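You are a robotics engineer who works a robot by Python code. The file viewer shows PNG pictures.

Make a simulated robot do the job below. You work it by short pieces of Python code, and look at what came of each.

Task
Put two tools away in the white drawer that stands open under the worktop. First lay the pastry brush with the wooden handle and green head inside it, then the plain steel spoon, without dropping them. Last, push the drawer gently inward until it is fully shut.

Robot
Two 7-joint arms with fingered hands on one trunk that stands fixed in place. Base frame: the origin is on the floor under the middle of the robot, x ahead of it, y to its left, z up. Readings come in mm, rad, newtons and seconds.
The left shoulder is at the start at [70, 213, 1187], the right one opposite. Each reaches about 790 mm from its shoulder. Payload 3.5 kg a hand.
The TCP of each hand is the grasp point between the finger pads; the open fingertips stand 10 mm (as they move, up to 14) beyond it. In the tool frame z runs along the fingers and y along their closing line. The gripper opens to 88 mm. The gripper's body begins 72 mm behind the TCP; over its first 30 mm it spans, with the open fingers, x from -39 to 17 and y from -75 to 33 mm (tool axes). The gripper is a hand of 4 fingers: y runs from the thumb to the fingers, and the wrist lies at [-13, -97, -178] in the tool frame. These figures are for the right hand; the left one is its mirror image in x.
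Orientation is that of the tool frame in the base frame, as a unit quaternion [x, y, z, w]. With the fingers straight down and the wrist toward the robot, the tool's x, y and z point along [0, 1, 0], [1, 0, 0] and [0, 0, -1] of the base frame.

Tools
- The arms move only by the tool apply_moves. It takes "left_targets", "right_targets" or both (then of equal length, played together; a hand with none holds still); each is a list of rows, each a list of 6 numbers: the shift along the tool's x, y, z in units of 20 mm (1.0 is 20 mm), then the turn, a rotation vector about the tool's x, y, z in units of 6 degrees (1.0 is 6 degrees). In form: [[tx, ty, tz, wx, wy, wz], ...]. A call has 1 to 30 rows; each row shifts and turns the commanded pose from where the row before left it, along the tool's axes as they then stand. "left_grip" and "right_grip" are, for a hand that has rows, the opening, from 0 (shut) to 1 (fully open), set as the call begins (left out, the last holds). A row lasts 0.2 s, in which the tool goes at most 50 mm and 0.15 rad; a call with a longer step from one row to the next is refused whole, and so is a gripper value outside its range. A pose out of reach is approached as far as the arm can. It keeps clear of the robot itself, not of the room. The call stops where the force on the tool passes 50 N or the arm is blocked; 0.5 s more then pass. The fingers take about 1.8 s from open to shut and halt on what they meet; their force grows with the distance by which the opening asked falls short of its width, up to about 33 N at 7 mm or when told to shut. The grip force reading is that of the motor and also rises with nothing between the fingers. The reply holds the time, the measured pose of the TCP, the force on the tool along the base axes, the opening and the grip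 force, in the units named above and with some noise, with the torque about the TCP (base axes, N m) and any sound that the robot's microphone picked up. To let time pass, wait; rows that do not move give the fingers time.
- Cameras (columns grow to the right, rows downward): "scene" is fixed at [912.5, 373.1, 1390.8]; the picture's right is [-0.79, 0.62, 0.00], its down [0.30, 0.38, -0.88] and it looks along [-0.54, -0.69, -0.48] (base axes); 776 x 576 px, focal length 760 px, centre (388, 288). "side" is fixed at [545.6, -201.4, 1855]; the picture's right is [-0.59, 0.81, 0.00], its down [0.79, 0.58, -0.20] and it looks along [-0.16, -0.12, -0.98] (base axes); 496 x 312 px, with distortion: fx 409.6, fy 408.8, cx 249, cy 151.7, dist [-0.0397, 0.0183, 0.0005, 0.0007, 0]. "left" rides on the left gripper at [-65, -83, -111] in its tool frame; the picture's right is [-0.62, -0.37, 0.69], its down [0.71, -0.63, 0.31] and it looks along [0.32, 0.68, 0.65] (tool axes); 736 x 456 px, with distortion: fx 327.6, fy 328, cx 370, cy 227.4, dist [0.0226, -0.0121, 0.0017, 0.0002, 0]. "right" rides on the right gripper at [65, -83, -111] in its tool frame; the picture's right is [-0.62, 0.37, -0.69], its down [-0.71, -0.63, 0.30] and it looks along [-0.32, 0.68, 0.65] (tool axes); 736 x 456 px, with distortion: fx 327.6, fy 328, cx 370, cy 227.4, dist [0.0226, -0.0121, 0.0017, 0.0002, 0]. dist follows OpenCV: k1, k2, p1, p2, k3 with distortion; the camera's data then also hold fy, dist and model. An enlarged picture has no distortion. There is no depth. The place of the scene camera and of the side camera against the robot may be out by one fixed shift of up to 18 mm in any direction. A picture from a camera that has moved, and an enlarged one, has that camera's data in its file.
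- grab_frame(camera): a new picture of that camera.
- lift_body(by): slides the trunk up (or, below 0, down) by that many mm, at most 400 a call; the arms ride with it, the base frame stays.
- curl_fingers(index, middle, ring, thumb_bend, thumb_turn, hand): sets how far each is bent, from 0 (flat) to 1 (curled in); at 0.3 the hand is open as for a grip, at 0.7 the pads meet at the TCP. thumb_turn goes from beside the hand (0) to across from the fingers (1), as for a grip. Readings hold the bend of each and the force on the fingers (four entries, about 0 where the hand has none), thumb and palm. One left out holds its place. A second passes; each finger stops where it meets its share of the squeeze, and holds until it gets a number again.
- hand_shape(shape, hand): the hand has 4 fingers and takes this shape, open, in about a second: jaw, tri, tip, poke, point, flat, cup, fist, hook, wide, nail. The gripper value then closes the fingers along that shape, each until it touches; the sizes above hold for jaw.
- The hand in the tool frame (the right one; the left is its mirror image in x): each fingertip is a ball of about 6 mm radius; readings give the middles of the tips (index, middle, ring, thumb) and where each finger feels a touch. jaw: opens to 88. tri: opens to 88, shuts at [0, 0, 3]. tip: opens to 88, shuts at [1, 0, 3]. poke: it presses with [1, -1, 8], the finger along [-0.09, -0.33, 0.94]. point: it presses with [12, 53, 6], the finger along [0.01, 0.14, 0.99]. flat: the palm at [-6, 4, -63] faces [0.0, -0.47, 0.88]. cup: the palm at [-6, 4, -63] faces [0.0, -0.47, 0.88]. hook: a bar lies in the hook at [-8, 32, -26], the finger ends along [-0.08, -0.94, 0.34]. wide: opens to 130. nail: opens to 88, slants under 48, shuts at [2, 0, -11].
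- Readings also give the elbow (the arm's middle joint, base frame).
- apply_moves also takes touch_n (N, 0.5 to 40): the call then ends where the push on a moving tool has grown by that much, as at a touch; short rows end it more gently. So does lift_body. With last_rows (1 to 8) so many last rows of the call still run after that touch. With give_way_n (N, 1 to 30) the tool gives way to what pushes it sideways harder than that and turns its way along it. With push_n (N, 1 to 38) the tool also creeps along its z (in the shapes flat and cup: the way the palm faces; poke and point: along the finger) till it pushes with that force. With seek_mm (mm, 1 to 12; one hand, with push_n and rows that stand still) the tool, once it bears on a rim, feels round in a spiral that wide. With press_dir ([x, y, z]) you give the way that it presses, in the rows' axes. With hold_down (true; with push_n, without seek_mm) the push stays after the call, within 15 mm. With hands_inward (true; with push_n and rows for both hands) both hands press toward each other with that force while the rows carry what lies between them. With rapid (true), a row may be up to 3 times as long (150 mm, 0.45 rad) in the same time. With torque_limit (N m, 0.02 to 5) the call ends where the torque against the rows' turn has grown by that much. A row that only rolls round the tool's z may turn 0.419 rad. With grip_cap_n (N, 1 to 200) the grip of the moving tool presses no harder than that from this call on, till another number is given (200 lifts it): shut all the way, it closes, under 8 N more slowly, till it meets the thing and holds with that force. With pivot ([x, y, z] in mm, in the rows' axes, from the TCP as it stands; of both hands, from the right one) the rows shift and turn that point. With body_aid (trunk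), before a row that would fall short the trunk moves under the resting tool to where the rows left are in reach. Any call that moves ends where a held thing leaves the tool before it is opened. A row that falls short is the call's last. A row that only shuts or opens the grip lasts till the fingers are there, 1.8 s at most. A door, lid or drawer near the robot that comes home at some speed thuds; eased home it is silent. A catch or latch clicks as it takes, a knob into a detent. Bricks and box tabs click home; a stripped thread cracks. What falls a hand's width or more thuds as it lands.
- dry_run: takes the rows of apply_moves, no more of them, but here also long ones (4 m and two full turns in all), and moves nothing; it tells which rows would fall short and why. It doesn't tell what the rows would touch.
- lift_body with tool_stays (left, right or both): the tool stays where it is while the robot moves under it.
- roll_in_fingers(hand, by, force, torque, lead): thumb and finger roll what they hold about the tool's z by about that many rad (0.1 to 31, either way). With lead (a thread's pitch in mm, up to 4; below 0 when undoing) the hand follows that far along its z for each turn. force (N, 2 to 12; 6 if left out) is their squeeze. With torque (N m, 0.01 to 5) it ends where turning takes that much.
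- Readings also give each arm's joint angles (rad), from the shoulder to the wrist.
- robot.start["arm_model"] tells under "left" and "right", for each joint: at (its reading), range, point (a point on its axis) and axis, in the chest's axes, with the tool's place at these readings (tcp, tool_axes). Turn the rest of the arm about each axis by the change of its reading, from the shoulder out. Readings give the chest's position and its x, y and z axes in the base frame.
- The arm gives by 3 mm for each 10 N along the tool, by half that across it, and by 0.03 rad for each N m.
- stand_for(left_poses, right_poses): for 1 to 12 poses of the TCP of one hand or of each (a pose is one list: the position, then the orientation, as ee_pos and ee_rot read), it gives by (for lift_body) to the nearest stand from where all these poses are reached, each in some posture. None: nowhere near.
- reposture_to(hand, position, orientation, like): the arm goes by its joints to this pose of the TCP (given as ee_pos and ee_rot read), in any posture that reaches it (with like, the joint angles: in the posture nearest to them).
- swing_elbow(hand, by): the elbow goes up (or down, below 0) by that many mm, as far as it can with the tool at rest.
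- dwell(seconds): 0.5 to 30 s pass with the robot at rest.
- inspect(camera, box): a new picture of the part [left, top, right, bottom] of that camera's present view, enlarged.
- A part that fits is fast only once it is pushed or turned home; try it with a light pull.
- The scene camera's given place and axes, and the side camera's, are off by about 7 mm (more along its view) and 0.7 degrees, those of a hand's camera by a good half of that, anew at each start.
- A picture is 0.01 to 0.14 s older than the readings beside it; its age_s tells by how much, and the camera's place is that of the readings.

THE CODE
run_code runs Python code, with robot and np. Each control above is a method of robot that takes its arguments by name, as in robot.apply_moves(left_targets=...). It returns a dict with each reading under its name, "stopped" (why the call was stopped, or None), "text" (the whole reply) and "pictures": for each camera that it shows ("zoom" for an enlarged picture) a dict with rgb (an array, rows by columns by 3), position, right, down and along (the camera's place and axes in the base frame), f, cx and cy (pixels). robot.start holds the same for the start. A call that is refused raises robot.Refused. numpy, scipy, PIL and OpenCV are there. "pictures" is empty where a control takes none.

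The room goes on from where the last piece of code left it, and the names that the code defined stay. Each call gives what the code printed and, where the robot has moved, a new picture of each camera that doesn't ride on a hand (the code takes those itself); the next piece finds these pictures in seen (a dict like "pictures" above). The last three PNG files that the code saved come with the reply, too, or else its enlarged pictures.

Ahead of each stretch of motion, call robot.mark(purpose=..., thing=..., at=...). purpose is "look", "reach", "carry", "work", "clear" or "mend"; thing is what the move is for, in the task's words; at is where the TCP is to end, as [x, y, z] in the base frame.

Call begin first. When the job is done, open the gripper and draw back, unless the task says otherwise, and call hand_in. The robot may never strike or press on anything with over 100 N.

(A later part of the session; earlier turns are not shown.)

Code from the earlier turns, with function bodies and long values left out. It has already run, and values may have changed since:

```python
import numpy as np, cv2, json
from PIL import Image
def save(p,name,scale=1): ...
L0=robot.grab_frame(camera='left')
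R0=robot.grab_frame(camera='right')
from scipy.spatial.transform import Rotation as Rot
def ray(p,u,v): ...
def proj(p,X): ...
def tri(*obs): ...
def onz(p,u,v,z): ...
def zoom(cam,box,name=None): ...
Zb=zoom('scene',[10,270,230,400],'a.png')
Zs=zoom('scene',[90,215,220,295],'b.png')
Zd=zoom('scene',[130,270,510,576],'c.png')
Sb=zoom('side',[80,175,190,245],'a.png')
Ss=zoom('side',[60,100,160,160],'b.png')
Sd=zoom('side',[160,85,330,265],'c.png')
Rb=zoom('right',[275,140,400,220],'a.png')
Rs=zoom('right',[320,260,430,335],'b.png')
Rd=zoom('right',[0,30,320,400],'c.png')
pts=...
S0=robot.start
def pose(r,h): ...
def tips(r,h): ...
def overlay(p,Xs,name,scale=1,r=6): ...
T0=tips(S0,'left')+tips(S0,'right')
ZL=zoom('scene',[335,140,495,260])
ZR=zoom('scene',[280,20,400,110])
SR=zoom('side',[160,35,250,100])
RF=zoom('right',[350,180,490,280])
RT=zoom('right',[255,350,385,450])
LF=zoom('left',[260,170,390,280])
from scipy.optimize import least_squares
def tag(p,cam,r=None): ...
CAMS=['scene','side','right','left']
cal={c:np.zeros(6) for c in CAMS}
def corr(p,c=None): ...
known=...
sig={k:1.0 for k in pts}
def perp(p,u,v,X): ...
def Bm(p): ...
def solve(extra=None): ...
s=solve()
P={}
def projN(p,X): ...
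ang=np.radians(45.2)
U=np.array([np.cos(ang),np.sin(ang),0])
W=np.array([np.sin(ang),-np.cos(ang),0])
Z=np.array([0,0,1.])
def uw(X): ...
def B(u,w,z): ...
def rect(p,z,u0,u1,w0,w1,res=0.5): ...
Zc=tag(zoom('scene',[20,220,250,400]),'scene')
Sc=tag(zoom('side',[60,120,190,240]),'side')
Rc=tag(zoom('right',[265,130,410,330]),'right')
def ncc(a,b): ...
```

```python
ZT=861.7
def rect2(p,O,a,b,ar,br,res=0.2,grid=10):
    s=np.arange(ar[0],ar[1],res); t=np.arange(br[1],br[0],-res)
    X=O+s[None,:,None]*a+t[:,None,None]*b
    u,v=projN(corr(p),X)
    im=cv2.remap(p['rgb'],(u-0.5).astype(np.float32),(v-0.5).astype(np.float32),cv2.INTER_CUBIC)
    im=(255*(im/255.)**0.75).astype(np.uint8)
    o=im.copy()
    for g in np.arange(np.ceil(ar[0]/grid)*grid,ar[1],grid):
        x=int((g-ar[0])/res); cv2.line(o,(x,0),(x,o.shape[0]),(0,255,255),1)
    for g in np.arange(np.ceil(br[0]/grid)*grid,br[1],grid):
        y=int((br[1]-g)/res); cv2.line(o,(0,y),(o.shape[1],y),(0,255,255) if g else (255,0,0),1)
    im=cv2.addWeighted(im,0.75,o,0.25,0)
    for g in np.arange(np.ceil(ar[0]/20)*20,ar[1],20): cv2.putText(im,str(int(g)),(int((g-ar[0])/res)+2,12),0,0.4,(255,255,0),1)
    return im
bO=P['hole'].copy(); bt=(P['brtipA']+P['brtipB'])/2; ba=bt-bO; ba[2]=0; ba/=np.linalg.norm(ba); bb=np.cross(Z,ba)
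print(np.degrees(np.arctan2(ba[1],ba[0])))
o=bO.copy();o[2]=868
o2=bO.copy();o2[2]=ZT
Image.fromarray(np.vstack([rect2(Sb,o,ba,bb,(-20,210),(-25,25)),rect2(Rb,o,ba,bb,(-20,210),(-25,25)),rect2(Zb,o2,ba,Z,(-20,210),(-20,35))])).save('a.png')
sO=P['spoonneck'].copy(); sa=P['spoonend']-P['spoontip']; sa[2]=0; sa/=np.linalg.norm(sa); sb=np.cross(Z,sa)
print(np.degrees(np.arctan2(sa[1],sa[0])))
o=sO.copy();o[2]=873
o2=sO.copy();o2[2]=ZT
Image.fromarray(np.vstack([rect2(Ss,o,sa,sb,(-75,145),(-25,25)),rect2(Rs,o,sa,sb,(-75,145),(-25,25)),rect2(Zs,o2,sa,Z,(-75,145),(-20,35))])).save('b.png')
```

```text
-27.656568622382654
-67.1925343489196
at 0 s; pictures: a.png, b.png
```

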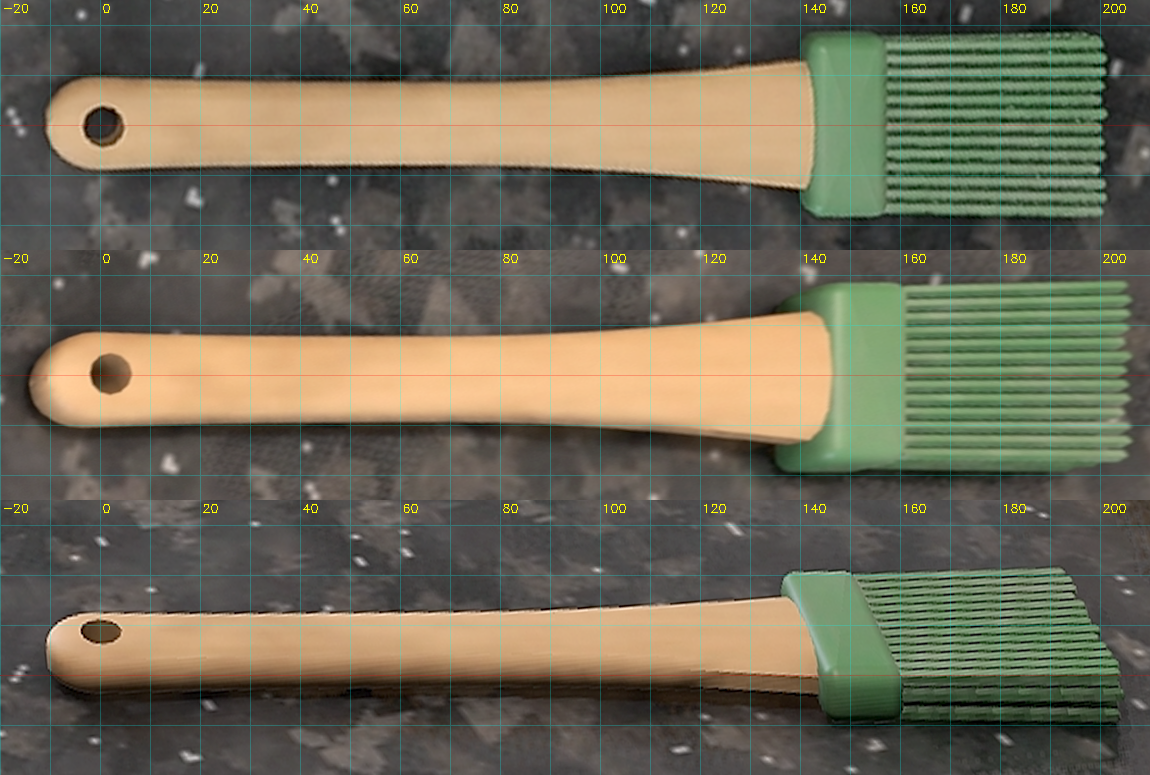

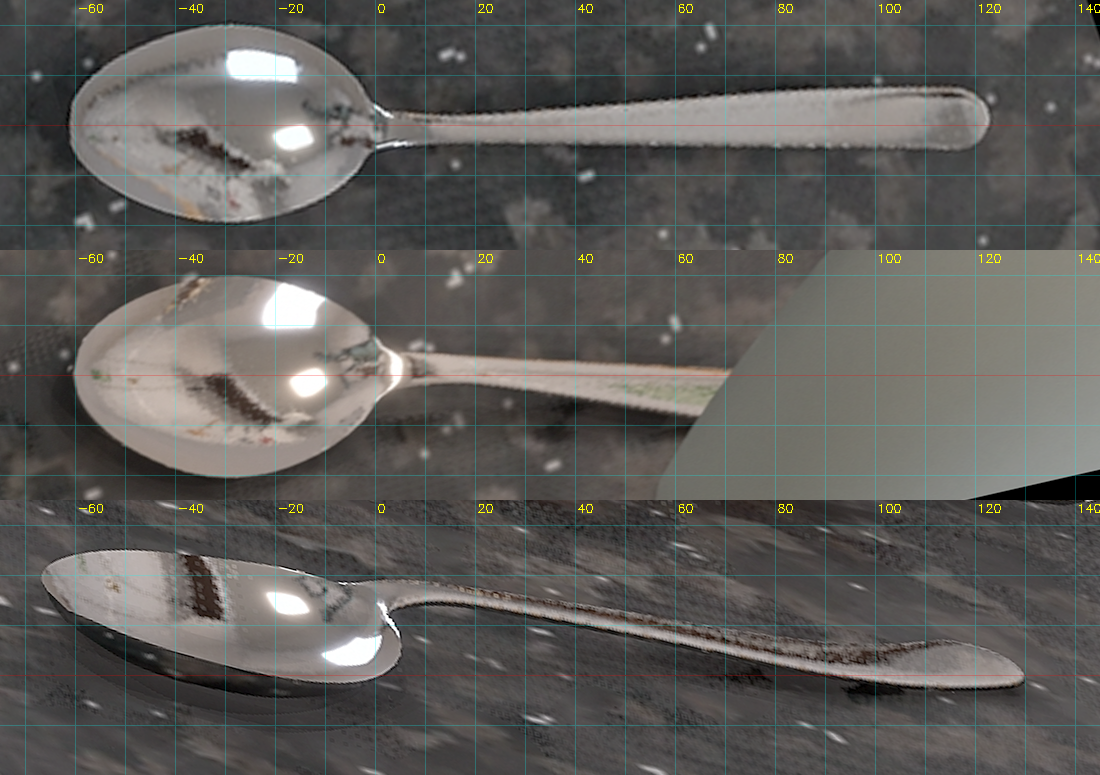

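```python
def Rdown(yaw):
    a=np.radians(yaw); y=np.array([np.cos(a),np.sin(a),0]); z=-Z; return np.array([np.cross(y,z),y,z]).T
def P7(p,R): return [float(v) for v in list(p)+list(Rot.from_matrix(R).as_quat())]
def rows_from(p0,R0,poses):
    rows=[];p,R=np.array(p0,float),R0
    for q,Q in poses:
        rows.append([float(v) for v in list(R.T@(q-p)/20)+list(Rot.from_matrix(R.T@Q).as_rotvec()/np.radians(6))]); p,R=q,Q
    return rows
bG=bO+ba*105; bG[2]=ZT
sG=sO+sa*26; sG[2]=ZT+14
yb=90+np.degrees(np.arctan2(ba[1],ba[0])); ys=90+np.degrees(np.arctan2(sa[1],sa[0]))
print(bG,yb,sG,ys)
key=[(bG+Z*60,Rdown(yb)),(bG,Rdown(yb)),(bG+Z*60,Rdown(yb)),(B(160,560,900),Rdown(45.2)),(B(160,560,730),Rdown(45.2)),(B(160,560,900),Rdown(45.2)),
 (sG+Z*50,Rdown(ys)),(sG,Rdown(ys)),(sG+Z*50,Rdown(ys)),(B(60,550,900),Rdown(45.2)),(B(60,550,740),Rdown(45.2)),(B(60,550,900),Rdown(45.2))]
print(robot.stand_for(right_poses=[P7(*k) for k in key])['text'])
p0,Rr0=pose(S0,'right')
print(robot.dry_run(right_targets=rows_from(p0,Rr0,key))['text'])
# own arm model
am=S0['arm_model']['right']; q0=np.array(am['at']); rng=np.array(am['range']); AP=np.array(am['point']); AX=np.array(am['axis']); AX/=np.linalg.norm(AX,axis=1)[:,None]
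def fk(q,chest):
    R=np.eye(3);t=np.zeros(3);js=[]
    for i in range(7):
        js.append(R@AP[i]+t+chest)
        Ri=Rot.from_rotvec(AX[i]*(q[i]-q0[i])).as_matrix()
        t=R@(AP[i]-Ri@AP[i])+t; R=R@Ri
    return R@np.array(am['tcp'])+t+chest,R@np.array(am['tool_axes']).T,js
chest0=np.array(S0['chest position'])
print(fk(q0,chest0)[:2])
def ik(p,R,qs,dz=0):
    ch=chest0+Z*dz
    def res(q):
        a,b,_=fk(q,ch); return np.r_[(a-p),Rot.from_matrix(b.T@R).as_rotvec()*300,(q-qs)*1.0,0.5*((q-rng.mean(1))/(np.diff(rng)[:,0]/2))**3]
    s=least_squares(res,np.clip(qs,rng[:,0]+.02,rng[:,1]-.02),bounds=(rng[:,0],rng[:,1]))
    return s.x,np.linalg.norm(s.fun[:6]),fk(s.x,ch)[2]
np.set_printoptions(precision=2)
for dz in (0,-100,-200):
    q=q0.copy(); print('dz',dz)
    for p,R in key:
        q,e,js=ik(p,R,q,dz); print(np.round(p),q,round(e,1),np.round(js[3]))
```

```text
[ 680.8 -467.8  861.7] 62.34343137761735 [ 552.8 -639.5  875.7] 22.807465651080406
by: None
right hand would fall short: row 1, 2, 3, 4, 7, 8, 9 (row 1: the arm is stretched; short by 81.0 mm and 0.227 rad; another posture of the arm reaches the last pose; with body_aid the robot looks for a place from which the rows are in reach)
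right fingertips at the last pose, as now bent (base frame): [[462.0, -306.0, 899.0], [473.0, -315.0, 898.0], [483.0, -325.0, 901.0], [396.0, -379.0, 900.0]]
(array([ 345.8, -440.1, 1126.1]), array([[-0.,  1.,  0.],
       [ 1.,  0., -0.],
       [-0.,  0., -1.]]))
dz 0
[ 681. -468.  922.] [ 1.5   0.6   0.68  0.2  -0.   -1.27 -1.72] 72.0 [ 322. -364. 1148.]
[ 681. -468.  862.] [ 1.39  0.59  0.75  0.2  -0.   -1.18 -1.77] 80.8 [ 319. -361. 1122.]
[ 681. -468.  922.] [ 1.5   0.6   0.68  0.2  -0.   -1.27 -1.72] 72.0 [ 322. -364. 1148.]
[ 510. -281.  900.] [ 2.06  1.    0.6   1.74  0.33 -0.21 -1.57] 0.0 [ 233. -453. 1249.]
[ 510. -281.  730.] [ 1.47  0.81  0.67  1.36 -0.05 -0.18 -1.62] 0.0 [ 283. -415. 1144.]
[ 510. -281.  900.] [ 2.04  1.02  0.65  1.74  0.37 -0.21 -1.59] 0.0 [ 231. -456. 1244.]
[ 553. -639.  926.] [ 1.47  0.93  0.72  0.2   0.   -1.13 -1.42] 28.3 [ 259. -438. 1147.]
[ 553. -639.  876.] [ 1.33  0.92  0.84  0.2  -0.   -1.05 -1.47] 35.8 [ 257. -435. 1123.]
[ 553. -639.  926.] [ 1.47  0.93  0.72  0.2  -0.   -1.13 -1.42] 28.3 [ 259. -438. 1147.]
[ 433. -345.  900.] [ 1.95  1.46  0.95  1.89  0.71 -0.19 -1.89] 0.0 [ 129. -504. 1193.]
[ 433. -345.  740.] [ 1.39  1.19  0.89  1.57  0.12 -0.19 -1.94] 0.0 [ 195. -479. 1146.]
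[ 433. -345.  900.] [ 1.78  1.47  1.14  1.89  0.74 -0.18 -1.9 ] 0.0 [ 128. -504. 1188.]
dz -100
[ 681. -468.  922.] [ 1.69  0.6   0.58  0.2  -0.   -1.4  -1.62] 67.2 [ 324. -366. 1093.]
[ 681. -468.  862.] [ 1.57  0.6   0.64  0.2  -0.   -1.32 -1.68] 68.6 [ 324. -365. 1066.]
[ 681. -468.  922.] [ 1.69  0.6   0.58  0.2  -0.   -1.4  -1.62] 67.2 [ 324. -366. 1093.]
[ 510. -281.  900.] [ 2.44  0.94  0.44  1.8   0.41 -0.37 -1.43] 0.0 [ 207. -445. 1211.]
[ 510. -281.  730.] [ 1.89  0.88  0.47  1.63  0.06 -0.17 -1.54] 0.0 [ 266. -433. 1125.]
[ 510. -281.  900.] [ 2.43  0.96  0.46  1.8   0.43 -0.36 -1.44] 0.0 [ 207. -447. 1208.]
[ 553. -639.  926.] [ 1.74  0.92  0.49  0.2   0.   -1.27 -1.32] 23.6 [ 260. -441. 1095.]
[ 553. -639.  876.] [ 1.6   0.93  0.6   0.2  -0.   -1.2  -1.37] 24.3 [ 260. -440. 1071.]
[ 553. -639.  926.] [ 1.74  0.92  0.49  0.2  -0.   -1.27 -1.32] 23.6 [ 261. -441. 1095.]
[ 433. -345.  900.] [ 2.87  0.81 -0.31  1.99 -0.02 -0.44 -1.44] 0.0 [ 149. -433. 1270.]
[ 433. -345.  740.] [ 2.22  0.93 -0.09  1.82 -0.22 -0.2  -1.6 ] 0.0 [ 225. -452. 1170.]
[ 433. -345.  900.] [ 2.82  0.71 -0.38  1.99 -0.18 -0.44 -1.38] 0.0 [ 164. -414. 1284.]
dz -200
[ 681. -468.  922.] [ 1.87  0.58  0.5   0.2  -0.   -1.51 -1.53] 75.2 [ 320. -365. 1038.]
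[ 681. -468.  862.] [ 1.76  0.59  0.55  0.2  -0.   -1.45 -1.59] 68.9 [ 323. -366. 1011.]
[ 681. -468.  922.] [ 1.87  0.58  0.5   0.2  -0.   -1.51 -1.54] 75.2 [ 320. -365. 1038.]
[ 510. -281.  900.] [ 2.71  0.82  0.34  1.76  0.43 -0.59 -1.3 ] 0.0 [ 181. -423. 1165.]
[ 510. -281.  730.] [ 2.28  0.88  0.33  1.78  0.18 -0.27 -1.44] 0.0 [ 235. -435. 1093.]
[ 510. -281.  900.] [ 2.7   0.84  0.37  1.75  0.46 -0.59 -1.32] 0.0 [ 182. -425. 1162.]
[ 553. -639.  926.] [ 1.99  0.89  0.29  0.2   0.   -1.39 -1.23] 32.4 [ 257. -437. 1042.]
[ 553. -639.  876.] [ 1.87  0.91  0.38  0.2  -0.   -1.33 -1.27] 26.4 [ 259. -439. 1019.]
[ 553. -639.  926.] [ 1.99  0.89  0.29  0.2  -0.   -1.39 -1.23] 32.4 [ 257. -437. 1042.]
[ 433. -345.  900.] [ 2.97  0.47 -0.51  1.93 -0.42 -0.66 -1.13] 0.0 [ 139. -358. 1237.]
[ 433. -345.  740.] [ 2.54  0.63 -0.44  1.95 -0.47 -0.3  -1.37] 0.0 [ 222. -397. 1163.]
[ 433. -345.  900.] [ 2.93  0.42 -0.55  1.93 -0.52 -0.65 -1.09] 0.0 [ 148. -347. 1240.]
at 0 s; pictures: scene, side
```

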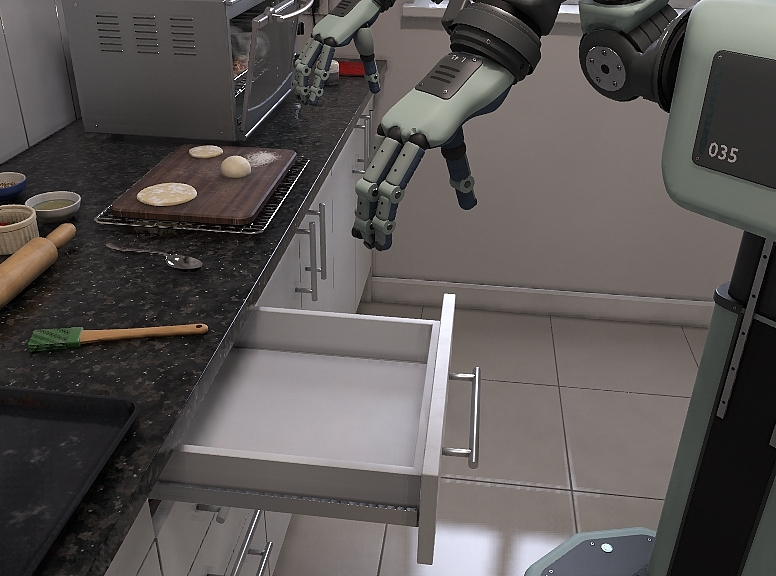

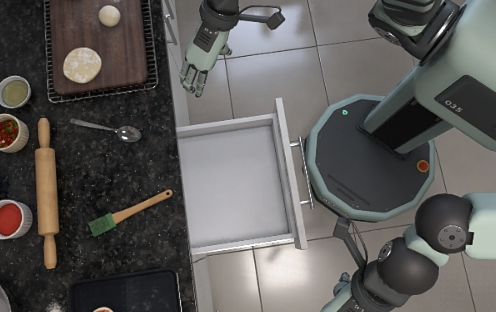

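```python
def Rg(yaw,tilt,lean=0):
    # tilt about the closing line: fingers point away from the robot (toward -x tool)
    return Rdown(yaw)@Rot.from_rotvec([0,-np.radians(tilt),0]).as_matrix()@Rot.from_rotvec([np.radians(lean),0,0]).as_matrix()
print(Rg(yb,25))
qs=np.array([1.6,0.6,0.6,0.6,0,-1.0,-1.6])
for dz in (0,-70,-140):
    for s_ in (80,95,105):
        out=[]
        for t in (15,20,25,30,35):
            g=bO+ba*s_; g[2]=ZT-2
            q,e,js=ik(g,Rg(yb,t),qs,dz); out.append((t,round(e),round(q[3],2)))
        print('brush',dz,s_,[(a,int(b),float(c)) for a,b,c in out])
    out=[]
    for t in (5,10,15,20,25):
        q,e,js=ik(sG-Z*8,Rg(ys,t),qs,dz); out.append((t,round(e),round(q[3],2)))
    print('spoon',dz,[(a,int(b),float(c)) for a,b,c in out])
```

```text
[[-0.8   0.46  0.37]
 [ 0.42  0.89 -0.2 ]
 [-0.42  0.   -0.91]]
brush 0 80 [(15, 24, 0.2), (20, 13, 0.2), (25, 2, 0.2), (30, 0, 0.5), (35, 0, 0.68)]
brush 0 95 [(15, 37, 0.2), (20, 25, 0.2), (25, 14, 0.2), (30, 4, 0.2), (35, 0, 0.41)]
brush 0 105 [(15, 45, 0.2), (20, 34, 0.2), (25, 23, 0.2), (30, 12, 0.2), (35, 3, 0.2)]
spoon 0 [(5, 25, 0.2), (10, 13, 0.2), (15, 2, 0.2), (20, 0, 0.58), (25, 0, 0.76)]
brush -70 80 [(15, 13, 0.2), (20, 1, 0.2), (25, 0, 0.59), (30, 0, 0.77), (35, 0, 0.9)]
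brush -70 95 [(15, 25, 0.2), (20, 13, 0.2), (25, 2, 0.2), (30, 0, 0.55), (35, 0, 0.73)]
brush -70 105 [(15, 34, 0.2), (20, 22, 0.2), (25, 10, 0.2), (30, 0, 0.3), (35, 0, 0.58)]
spoon -70 [(5, 15, 0.2), (10, 3, 0.2), (15, 0, 0.58), (20, 0, 0.77), (25, 0, 0.91)]
brush -140 80 [(15, 8, 0.2), (20, 0, 0.45), (25, 0, 0.71), (30, 0, 0.87), (35, 0, 0.99)]
brush -140 95 [(15, 21, 0.2), (20, 8, 0.2), (25, 0, 0.43), (30, 0, 0.69), (35, 0, 0.85)]
brush -140 105 [(15, 29, 0.2), (20, 17, 0.2), (25, 4, 0.2), (30, 0, 0.52), (35, 0, 0.73)]
spoon -140 [(5, 11, 0.2), (10, 0, 0.32), (15, 0, 0.64), (20, 0, 0.82), (25, 0, 0.96)]
at 0 s; pictures: none, as the robot has not moved
```

```python
bG=bO+ba*90; bG[2]=ZT
robot.mark(purpose='reach',thing='pastry brush',at=[round(float(v)) for v in bG])
r=robot.lift_body(by=-140); print(r['text'])
r=robot.hand_shape(shape='nail',hand='right'); print(r['text'])
a=zoom('right',[230,130,600,456],'a.png')
```

```text
clock: 2.3
left_ee_pos: [560.8, -40.7, 1007.4]
left_ee_rot: [0.706, 0.708, 0.0, -0.001]
left_ft_force: [-0.4, -0.2, -0.1]
left_ft_torque: [0.0, -0.01, 0.01]
left_grip_width: 87.7
left_gripper_force: 0.2
left_shape: jaw
left_bend: [0.3, 0.3, 0.3, 0.3, 0.97]
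left_finger forces: [0.0, 0.0, 0.0, 0.0, 0.1, 0.1]
left_fingertips: [[-4.3, 48.5, 2.2], [8.3, 49.7, 2.8], [23.4, 49.9, 0.2], [0.7, -49.9, 0.3]]
left_joint angles: [2.412, -0.119, 0.997, 1.311, 1.035, -0.335, -0.106]
left_elbow: [273.6, 153.6, 1254.5]
right_ee_pos: [347.8, -440.8, 983.3]
right_ee_rot: [0.707, 0.707, -0.001, -0.001]
right_ft_force: [-0.2, 0.5, -0.7]
right_ft_torque: [0.02, 0.0, -0.01]
right_grip_width: 87.4
right_gripper_force: 0.1
right_shape: jaw
right_bend: [0.3, 0.3, 0.3, 0.3, 0.97]
right_finger forces: [0.0, 0.0, 0.0, 0.0, 0.0, 0.1]
right_fingertips: [[5.5, 49.2, 1.9], [-8.6, 50.3, 2.4], [-22.5, 49.8, 0.3], [-0.1, -50.3, 1.5]]
right_joint angles: [2.772, 0.021, -1.319, 2.157, -1.045, -0.321, -0.623]
right_elbow: [183.1, -246.5, 1319.7]
trunk travel left (down, up): [-610.0, 230.0]
chest position: [2.7, -0.7, 1047.6]
chest axes: [[1.0, 0.0, -0.0024], [0.0, 1.0, 0.0014], [0.0024, -0.0014, 1.0]]
clock: 3.2
left_ee_pos: [561.0, -40.8, 1006.9]
left_ee_rot: [0.706, 0.708, 0.0, -0.001]
left_ft_force: [-0.2, 0.5, 0.1]
left_ft_torque: [-0.02, 0.0, 0.02]
left_grip_width: 87.7
left_gripper_force: 0.1
left_shape: jaw
left_bend: [0.3, 0.3, 0.3, 0.3, 0.97]
left_finger forces: [0.0, 0.0, 0.0, 0.0, 0.1, 0.0]
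left_fingertips: [[-4.3, 48.5, 2.2], [8.3, 49.7, 2.8], [23.4, 49.9, 0.2], [0.7, -49.9, 0.3]]
left_joint angles: [2.412, -0.119, 0.997, 1.311, 1.035, -0.333, -0.106]
left_elbow: [273.6, 153.6, 1254.5]
right_ee_pos: [348.1, -440.9, 982.8]
right_ee_rot: [0.707, 0.707, -0.001, -0.001]
right_ft_force: [0.3, -0.1, 0.3]
right_ft_torque: [-0.03, 0.01, 0.0]
right_grip_width: 85.4
right_gripper_force: 0.0
right_shape: nail
right_bend: [0.31, 0.92, 0.93, 0.33, 0.97]
right_finger forces: [0.0, 0.0, 0.1, 0.0, 0.0, 0.0]
right_fingertips: [[0.0, 48.3, 2.5], [-7.8, -3.0, -37.7], [-20.9, -6.8, -42.5], [-0.1, -50.3, 1.5]]
right_joint angles: [2.772, 0.021, -1.318, 2.159, -1.045, -0.321, -0.623]
right_elbow: [183.1, -246.5, 1319.7]
trunk travel left (down, up): [-610.0, 230.0]
chest position: [2.9, -0.7, 1047.5]
chest axes: [[1.0, 0.0, -0.0026], [0.0, 1.0, 0.0014], [0.0026, -0.0014, 1.0]]
at 3 s; pictures: scene, side, a.png
```

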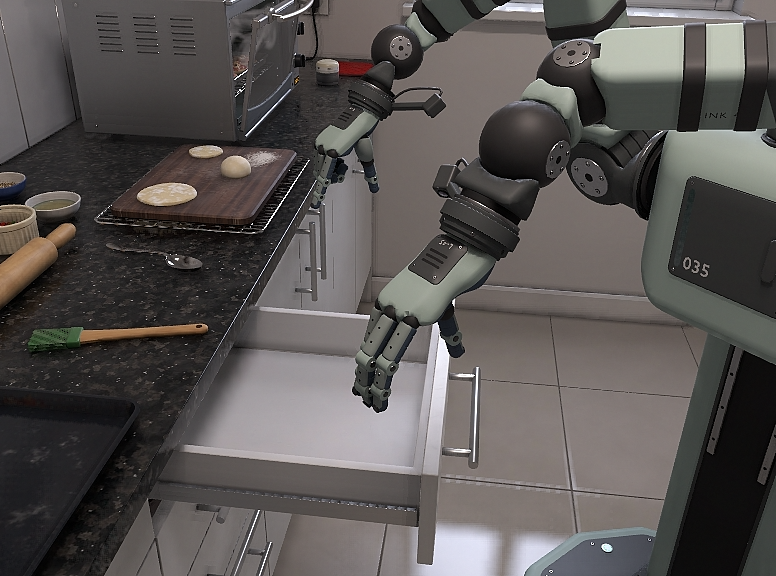

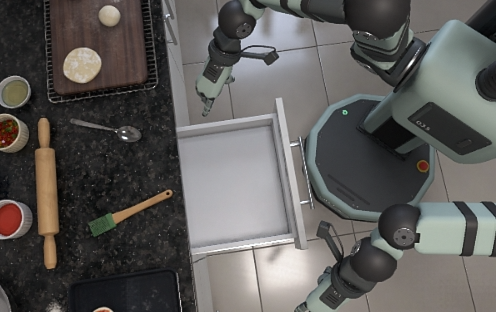

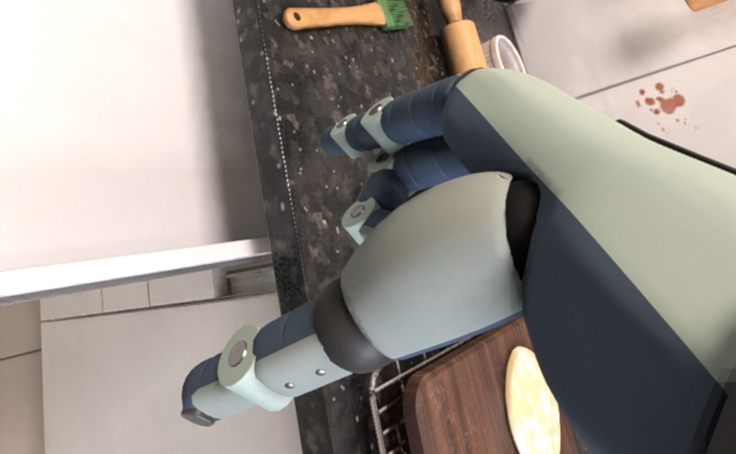

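```python
from scipy.spatial.transform import Slerp
from scipy.interpolate import CubicSpline
from math import comb
def ease(n,a=0.3):
    t=(np.arange(n)+0.5)/n; v=np.minimum(1,np.minimum(t,1-t)/a); s=np.cumsum(v); return s/s[-1]
def bez(ctrl,Ra,Rb_,n,rot=(0,1),a=0.3):
    ctrl=np.array(ctrl,float); k=len(ctrl)-1; tt=np.linspace(0,1,400)
    C=sum(comb(k,i)*((1-tt)**(k-i)*tt**i)[:,None]*ctrl[i] for i in range(k+1))
    L=np.r_[0,np.cumsum(np.linalg.norm(np.diff(C,axis=0),axis=1))]; L/=L[-1]
    sl=Slerp([0,1],Rot.from_matrix([Ra,Rb_])); out=[]
    for s in ease(n,a):
        p=np.array([np.interp(s,L,C[:,j]) for j in range(3)])
        out.append((p,sl(np.clip((s-rot[0])/(rot[1]-rot[0]),0,1)).as_matrix()))
    return out
def chk(rows):
    a=np.array(rows); print('rows',len(a),'max mm',round(np.linalg.norm(a[:,:3],axis=1).max()*20,1),'max rad',round(np.linalg.norm(a[:,3:],axis=1).max()*np.radians(6),3))
def show(r):
    for k in ('clock','stopped','right_ee_pos','right_ee_rot','right_ft_force','right_ft_torque','right_grip_width','right_gripper_force','right_finger forces','right_fingertips','right_joint angles','chest position'): print(k,r.get(k))
    print([l for l in r['text'].split('\n') if not l.startswith(('left_','right_','chest','trunk t','clock'))] ,[l for l in r['text'].split('\n') if 'touch' in l])
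    print('tips base',np.array(tips(r,'right'))[[0,3]])
p,R=pose(r,'right')
Rb_g=Rg(yb,26)
pre=bG+Z*32
path=bez([p,p+(pre-p)*[0.6,0.6,0]+Z*5,pre+Z*50,pre],R,Rb_g,13,rot=(0,0.95))
rows=rows_from(p,R,path); chk(rows)
print(robot.dry_run(right_targets=rows+rows_from(*path[-1],[(bG-Z*5,Rb_g)]))['text'])
```

```text
rows 13 max mm 38.4 max rad 0.135
every row is in reach
right fingertips at the last pose, as now bent (base frame): [[690.0, -417.0, 857.0], [656.0, -457.0, 896.0], [664.0, -465.0, 906.0], [644.0, -504.0, 857.0]]
at 3 s; pictures: scene, side
```

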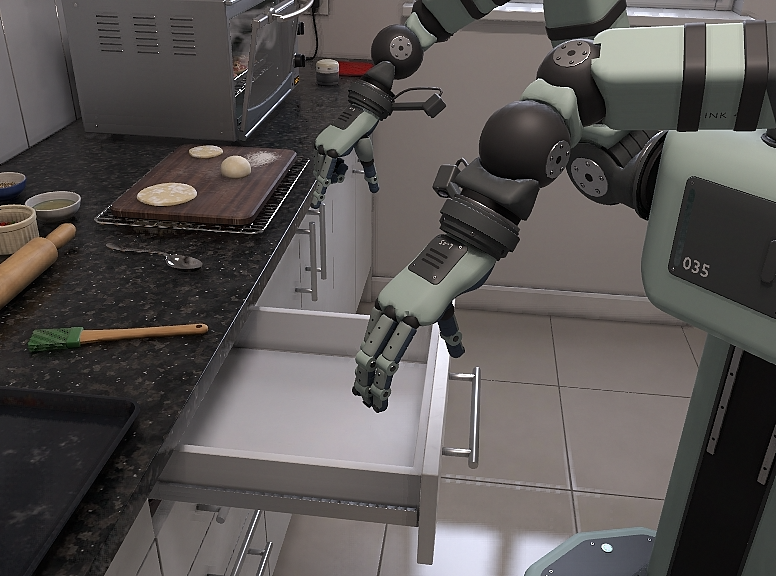

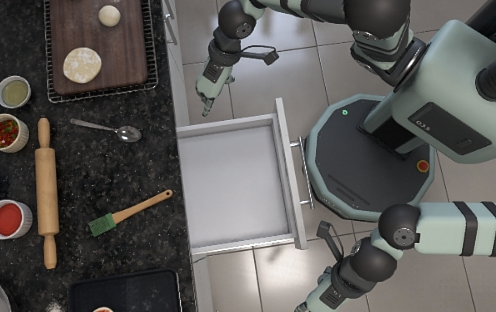

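```python
robot.mark(purpose='reach',thing='pastry brush',at=[round(float(v)) for v in bG])
r=robot.apply_moves(right_targets=rows,right_grip=31/88); show(r); print(pre,P7(pre,Rb_g))
r1=r
H1=tag(robot.grab_frame(camera='right')['pictures']['right'],'right',r)
Z1=tag(zoom('scene',[40,250,200,370]),'scene'); S1=tag(zoom('side',[90,170,190,240]),'side'); R1=tag(zoom('right',[200,150,480,380]),'right',r)
T=tips(r,'right'); mk=[T[0],T[3],bG+Z*6,P['hole']]
overlay(corr(Z1),mk,'a.png');overlay(corr(S1),mk,'b.png',1.5);overlay(corr(R1),mk,'c.png')
```

```text
clock 6.6
stopped None
right_ee_pos [670.5, -463.4, 893.9]
right_ee_rot [0.232, 0.946, -0.054, 0.219]
right_ft_force [-1.0, 0.2, 0.0]
right_ft_torque [0.0, -0.03, -0.01]
right_grip_width 31.3
right_gripper_force 0.0
right_finger forces [0.0, 0.1, 0.1, 0.0, 0.0, 0.1]
right_fingertips [[1.1, 21.8, -10.9], [-7.0, -3.1, -40.7], [-21.0, -5.7, -46.3], [0.3, -22.2, -11.7]]
right_joint angles [1.759, 0.675, 0.291, 0.33, -0.639, -1.025, -1.312]
chest position [4.6, -2.2, 1044.6]
["right joints allow a turn about the tool's z of: [0.0, 0.0]"] []
tips base [[ 675.47 -441.4   903.19]
 [ 655.43 -480.57  904.29]]
[ 667.5  -460.85  893.7 ] [667.502427920472, -460.84752816085324, 893.7, 0.232886949733445, 0.9461293208612845, -0.053766188821710394, 0.21843116487810224]
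at 7 s; pictures: scene, side, a.png, b.png, c.png
```

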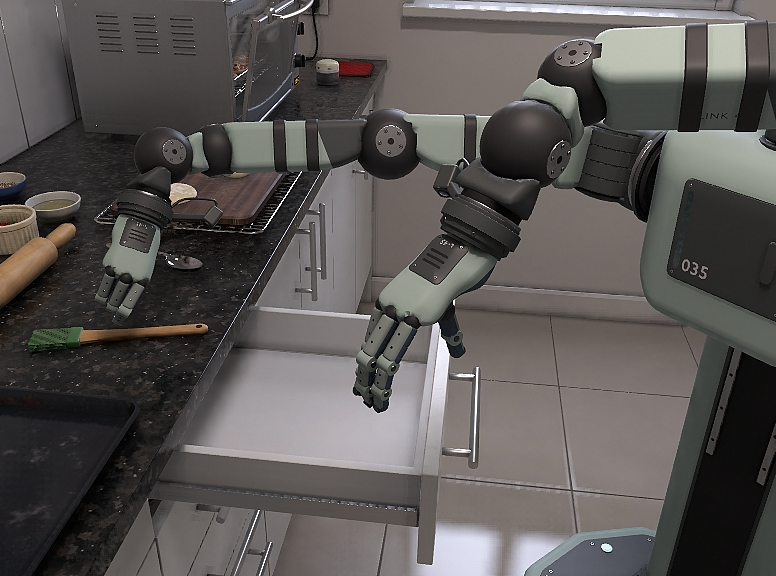

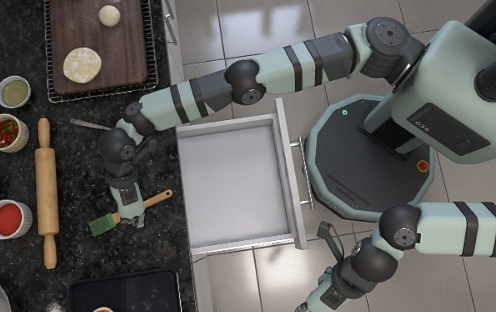

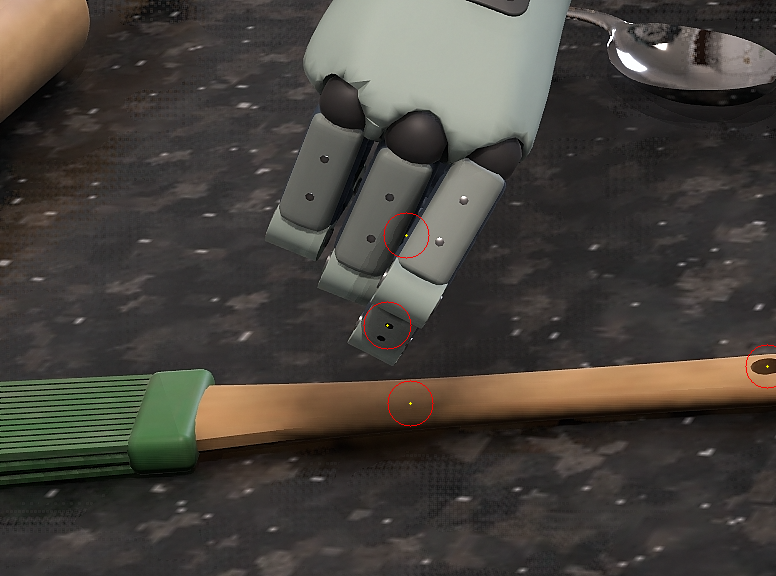

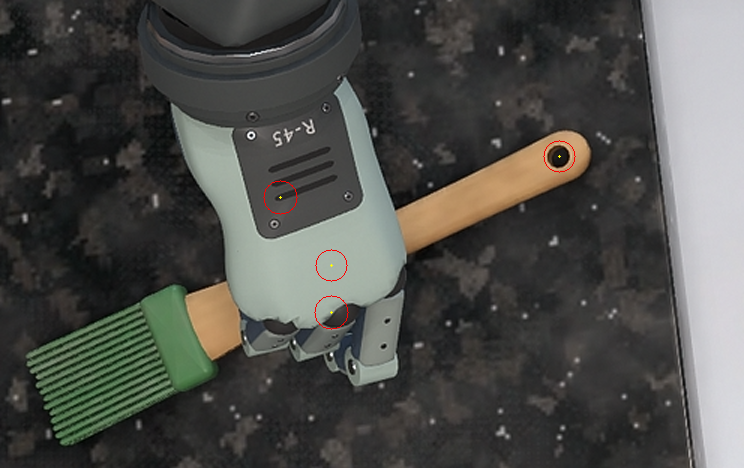

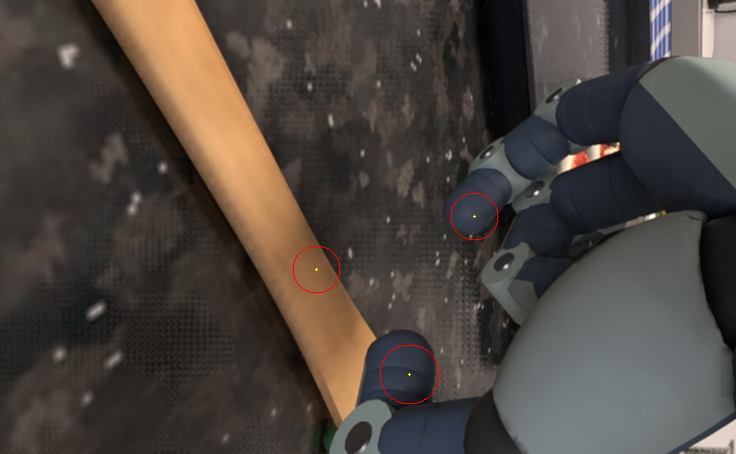

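```python
R1b=tag(zoom('right',[100,0,420,200]),'right',r1); R1c=tag(zoom('right',[100,200,420,400]),'right',r1)
def gray(i):
    f=cv2.cvtColor(i,cv2.COLOR_RGB2GRAY).astype(np.float32); f=np.log(f+10)
    return cv2.GaussianBlur(f,(0,0),1.5)-cv2.GaussianBlur(f,(0,0),10)
def rectraw(q,z,u0,u1,w0,w1,res=0.5):
    us=np.arange(u1,u0,-res); ws=np.arange(w1,w0,-res)
    X=us[None,:,None]*U+ws[:,None,None]*W+z*Z
    a,b=projN(q,X); ok=((X-q['position'])@q['along']>10)&(a>2)&(b>2)&(a<q['rgb'].shape[1]-2)&(b<q['rgb'].shape[0]-2)
    im=cv2.remap(q['rgb'],(a-0.5).astype(np.float32),(b-0.5).astype(np.float32),cv2.INTER_CUBIC); im[~ok]=0
    return im,ok
def matches(q,ref,box,step=12,hw=24,m=24,thr=0.6):
    u0,u1,w0,w1=box; a,oka=rectraw(q,ZT,*box); b,okb=rectraw(ref,ZT,*box); ga,gb=gray(a),gray(b); out=[]
    hs=cv2.cvtColor(b,cv2.COLOR_RGB2GRAY); bad=cv2.blur(hs,(9,9))>95
    for y in range(hw+m,a.shape[0]-hw-m,step*2):
        for x in range(hw+m,a.shape[1]-hw-m,step*2):
            if not oka[y-hw:y+hw,x-hw:x+hw].all() or not okb[y-hw:y+hw,x-hw:x+hw].all() or bad[y-hw:y+hw,x-hw:x+hw].any(): continue
            c=cv2.matchTemplate(gb[y-hw-m:y+hw+m,x-hw-m:x+hw+m],ga[y-hw:y+hw,x-hw:x+hw],cv2.TM_CCOEFF_NORMED); _,mx,_,l=cv2.minMaxLoc(c)
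            if mx>thr:
                Xa=B(u1-x*.5,w1-y*.5,ZT); Xb=B(u1-(x+l[0]-m)*.5,w1-(y+l[1]-m)*.5,ZT)
                out.append((q,*proj(q,Xa),Xb,Xb-Xa))
    return out,a,b
Sfull=Sc
M=[];ims=[]
for p_ in (R1,R1b,R1c):
    mm,a,b=matches(corr(p_),corr(Sc),(40,230,690,920)); M+=mm; ims.append(a); print(len(mm))
Image.fromarray(np.hstack(ims+[b])).save('a.png')
def pnp(M):
    def res(x):
        Rr=Rot.from_rotvec(x[3:]*np.pi/180).as_matrix(); o=[]
        for q,u,v,X,_ in M:
            c,d=ray(q,u,v); c=c+x[:3]; d=Rr@d; e=X-c; o.append(e-d*(e@d))
        return np.r_[np.concatenate(o)/0.5,x[:3]/10,x[3:]/1.0]
    s=least_squares(res,np.zeros(6),loss='soft_l1'); return s.x,np.median(np.abs(s.fun[:-6]))*0.5
x,e=pnp(M); print(x,e)
cpos=corr(R1)['position']; Rr=Rot.from_rotvec(x[3:]*np.pi/180).as_matrix()
for t in (T[0],T[3]):
    t2=cpos+x[:3]+Rr@(t-cpos); print(t,t2,t2-t,'lateral to brush',(t2-bO)@bb,'s',(t2-bO)@ba)
```

```text
21
15
17
[ 3.84  1.84  2.02 -0.05 -0.02 -0.05] 0.11296478969899226
[ 675.47 -441.4   903.19] [ 679.37 -439.74  905.22] [3.9  1.66 2.03] lateral to brush 24.204896323753125 s 90.71307340777828
[ 655.43 -480.57  904.29] [ 659.3  -478.89  906.34] [3.87 1.68 2.06] lateral to brush -19.793558051533424 s 91.10901456004092
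at 7 s; pictures: a.png
```

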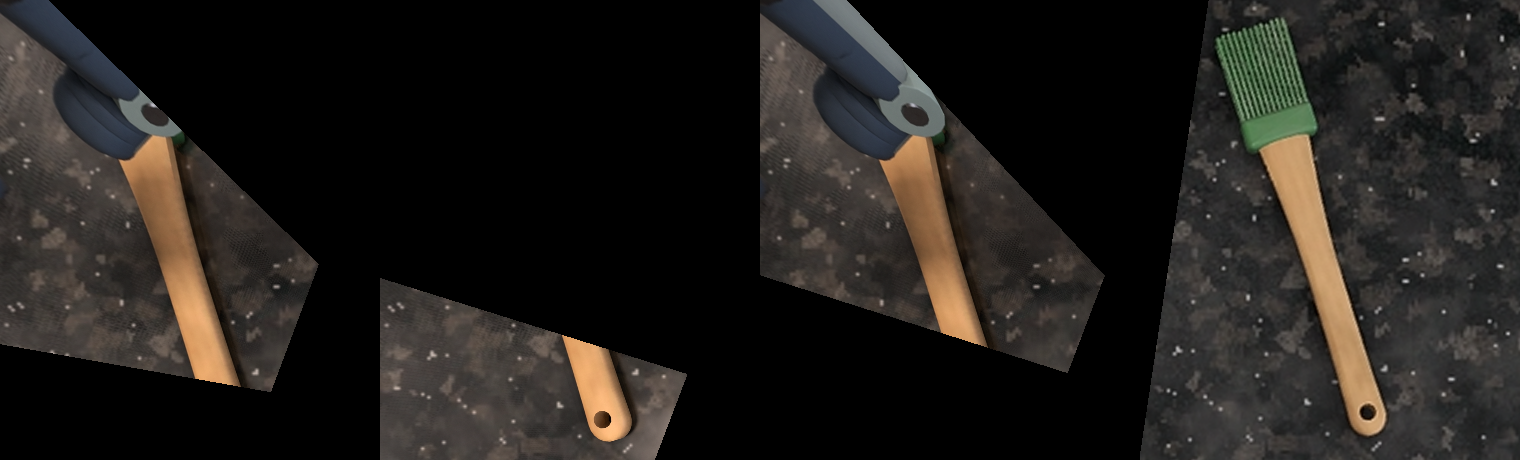

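```python
p,R=pose(r1,'right')
dzs=np.cumsum([5,5,5,5,5,4,3,2]+[1.2]*8)
lat=-2.5*bb-1.0*ba
path=[(p-Z*d+lat*min(1,d/20),R) for d in dzs]
rows=rows_from(p,R,path)
robot.mark(purpose='reach',thing='pastry brush',at=[round(float(v)) for v in p-Z*38+lat])
r=robot.apply_moves(right_targets=rows,touch_n=2.5); show(r); r2=r
Z1=tag(zoom('scene',[60,280,180,370]),'scene'); R2=tag(zoom('right',[250,190,450,350]),'right',r)
T=tips(r,'right'); mk=[T[0],T[3]]
overlay(corr(Z1),mk,'a.png');overlay(corr(R2),mk,'c.png')
```

```text
clock 9.7
stopped stopped in row 13 (right hand): the force on the tool changed by as much as was asked; the commanded pose now lies on the row's line, as far along as the tool got
right_ee_pos [668.7, -462.9, 857.5]
right_ee_rot [0.232, 0.946, -0.053, 0.219]
right_ft_force [-0.3, 0.7, 2.0]
right_ft_torque [0.04, -0.02, -0.03]
right_grip_width 31.1
right_gripper_force 0.1
right_finger forces [1.8, 0.0, 0.0, 0.1, 0.1, 0.1]
right_fingertips [[1.4, 20.8, -10.4], [-7.0, -3.1, -40.7], [-21.0, -5.7, -46.3], [0.3, -22.2, -11.7]]
right_joint angles [1.693, 0.684, 0.298, 0.347, -0.648, -0.958, -1.344]
chest position [4.1, -1.9, 1044.7]
["right joints allow a turn about the tool's z of: [0.0, 0.0]", "stopped in row 13 (right hand): the force on the tool changed by as much as was asked; the commanded pose now lies on the row's line, as far along as the tool got"] ['right_touch: [[3.9, 19.6, -4.2], -, -, -]']
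tips base [[ 673.15 -441.77  866.26]
 [ 653.63 -480.1   867.85]]
at 10 s; pictures: scene, side, a.png, c.png
```

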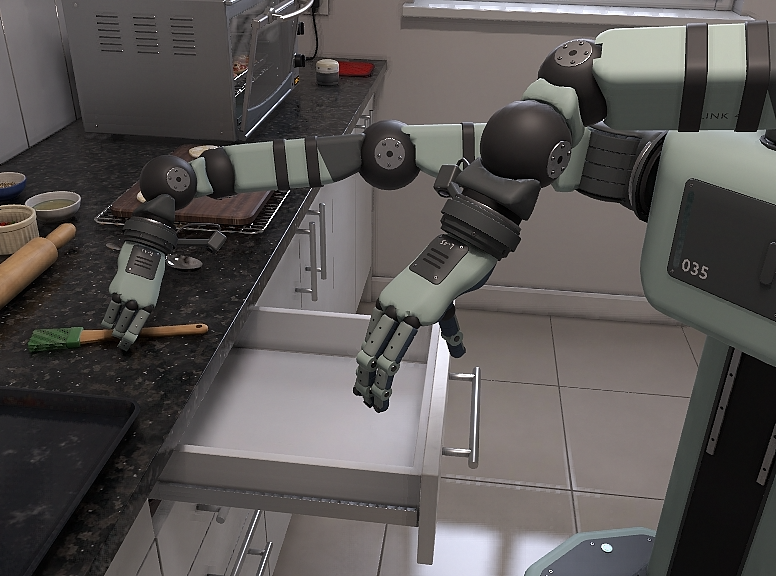

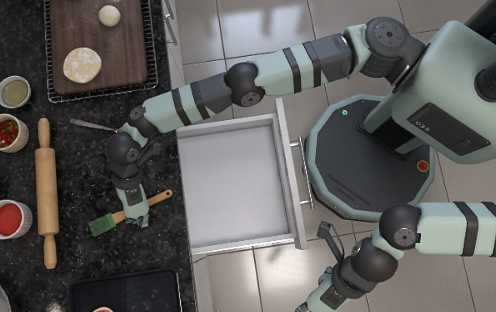

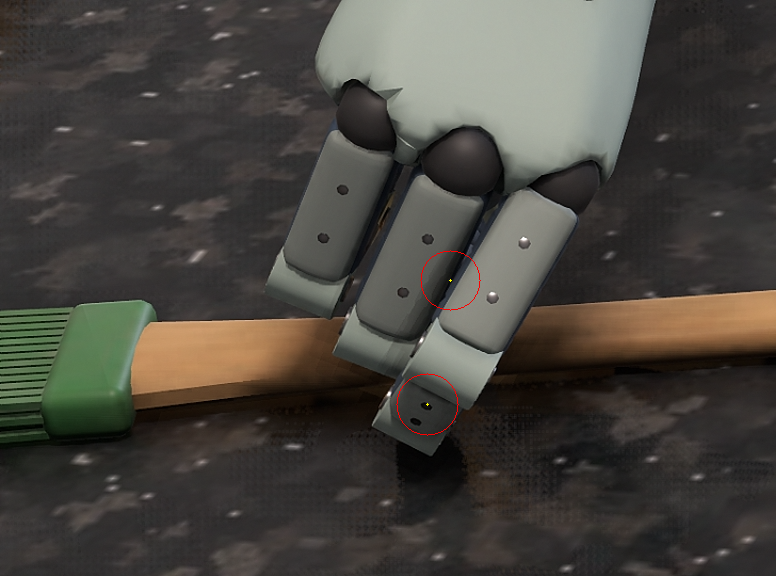

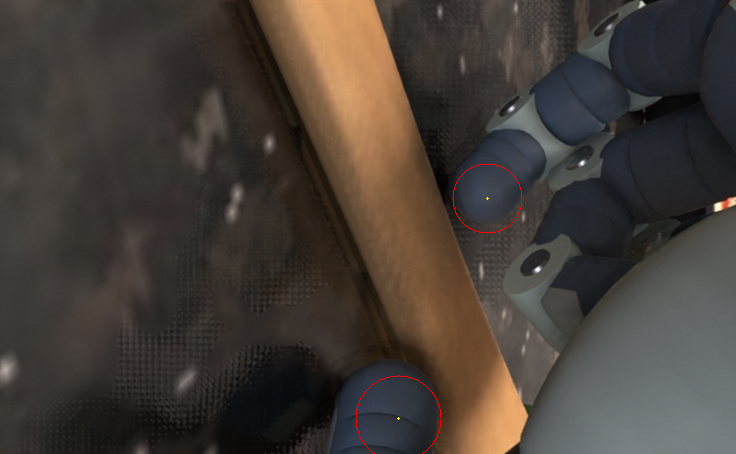

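```python
p,R=pose(r2,'right')
dn=[float(v) for v in R.T@(-Z)]
r=robot.apply_moves(right_targets=[[0]*6],right_grip=0,grip_cap_n=6,push_n=3,press_dir=dn); show(r); r3=r
Z1=tag(zoom('scene',[10,270,230,400]),'scene'); R2=tag(zoom('right',[250,190,450,350]),'right',r)
T=tips(r,'right'); mk=[T[0],T[3]]
overlay(corr(Z1),mk,'a.png');overlay(corr(R2),mk,'c.png')
```

```text
clock 11.4
stopped None
right_ee_pos [668.6, -463.1, 857.5]
right_ee_rot [0.233, 0.946, -0.053, 0.22]
right_ft_force [1.3, 0.2, 2.5]
right_ft_torque [0.03, 0.01, -0.02]
right_grip_width 14.1
right_gripper_force 6.1
right_finger forces [7.7, 0.0, 0.0, 0.1, 5.4, 0.0]
right_fingertips [[2.6, 11.7, -11.4], [-7.3, -2.1, -43.6], [-20.9, -5.6, -50.2], [2.4, -15.0, -11.7]]
right_joint angles [1.695, 0.684, 0.293, 0.349, -0.651, -0.955, -1.34]
chest position [4.4, -1.9, 1044.7]
["right joints allow a turn about the tool's z of: [0.0, 0.0]"] ['right_touch: [[1.2, 7.5, -6.9], -, -, [0.1, -10.6, -7.5]]']
tips base [[ 667.5  -449.34  866.61]
 [ 655.15 -473.01  866.91]]
at 11 s; pictures: scene, side, a.png, c.png
```

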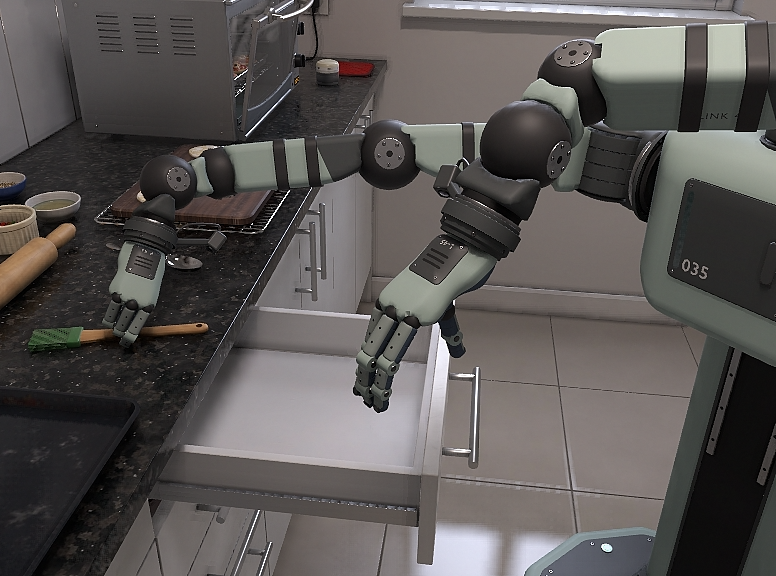

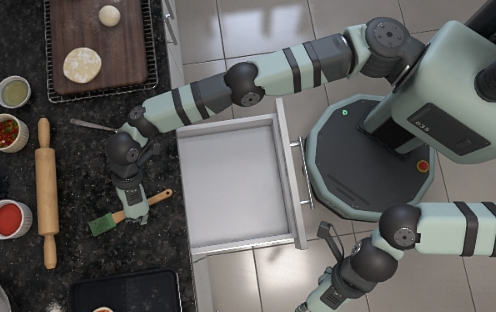

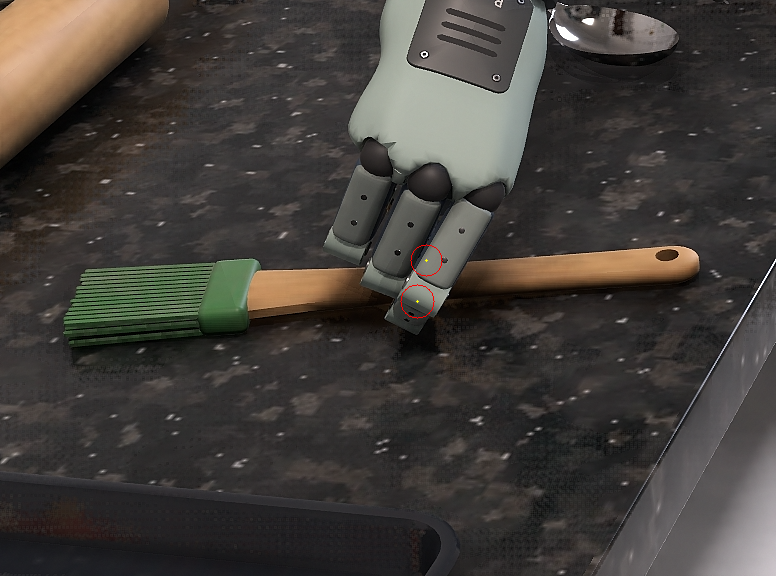

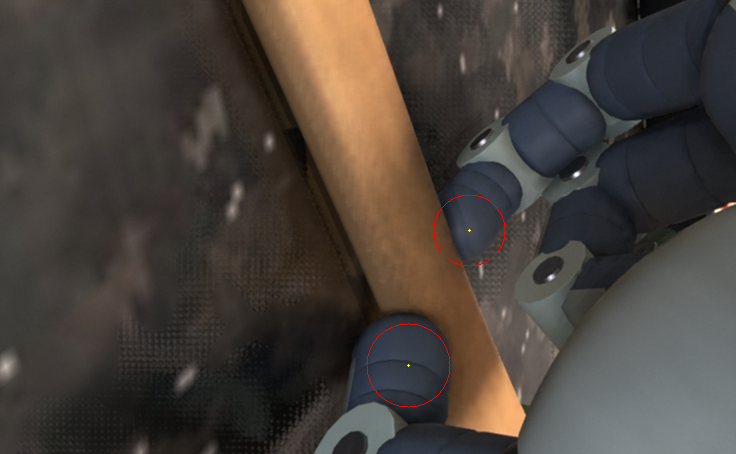

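```python
p,R=pose(r3,'right')
path=[(p+Z*d,R) for d in np.cumsum([4,8,8,8,7])]
robot.mark(purpose='carry',thing='pastry brush',at=[round(float(v)) for v in B(165,555,726)])
r=robot.apply_moves(right_targets=rows_from(p,R,path)); show(r); r4=r
Z1=tag(zoom('scene',[10,240,230,400]),'scene'); R2=tag(zoom('right',[100,0,500,400]),'right',r); S1=tag(zoom('side',[70,175,190,250]),'side')
save(Z1,'a.png');save(R2,'b.png');save(S1,'c.png')
```

```text
clock 13.1
stopped None
right_ee_pos [668.6, -463.9, 893.0]
right_ee_rot [0.232, 0.946, -0.053, 0.218]
right_ft_force [0.0, 0.2, -0.6]
right_ft_torque [0.0, 0.02, 0.04]
right_grip_width 13.4
right_gripper_force 3.1
right_finger forces [3.0, 0.1, 0.0, 0.0, 2.8, 0.0]
right_fingertips [[1.7, 12.5, -10.1], [-6.4, -2.5, -44.5], [-21.0, -5.0, -50.9], [2.4, -15.0, -11.7]]
right_joint angles [1.773, 0.681, 0.267, 0.351, -0.658, -1.007, -1.302]
chest position [4.7, -2.2, 1044.6]
["right joints allow a turn about the tool's z of: [0.0, 0.0]"] ['right_touch: [[1.3, 6.7, -8.5], -, -, [1.5, -9.7, -8.7]]']
tips base [[ 669.1  -450.07  901.35]
 [ 655.21 -473.84  902.46]]
at 13 s; pictures: scene, side, a.png, b.png, c.png
```

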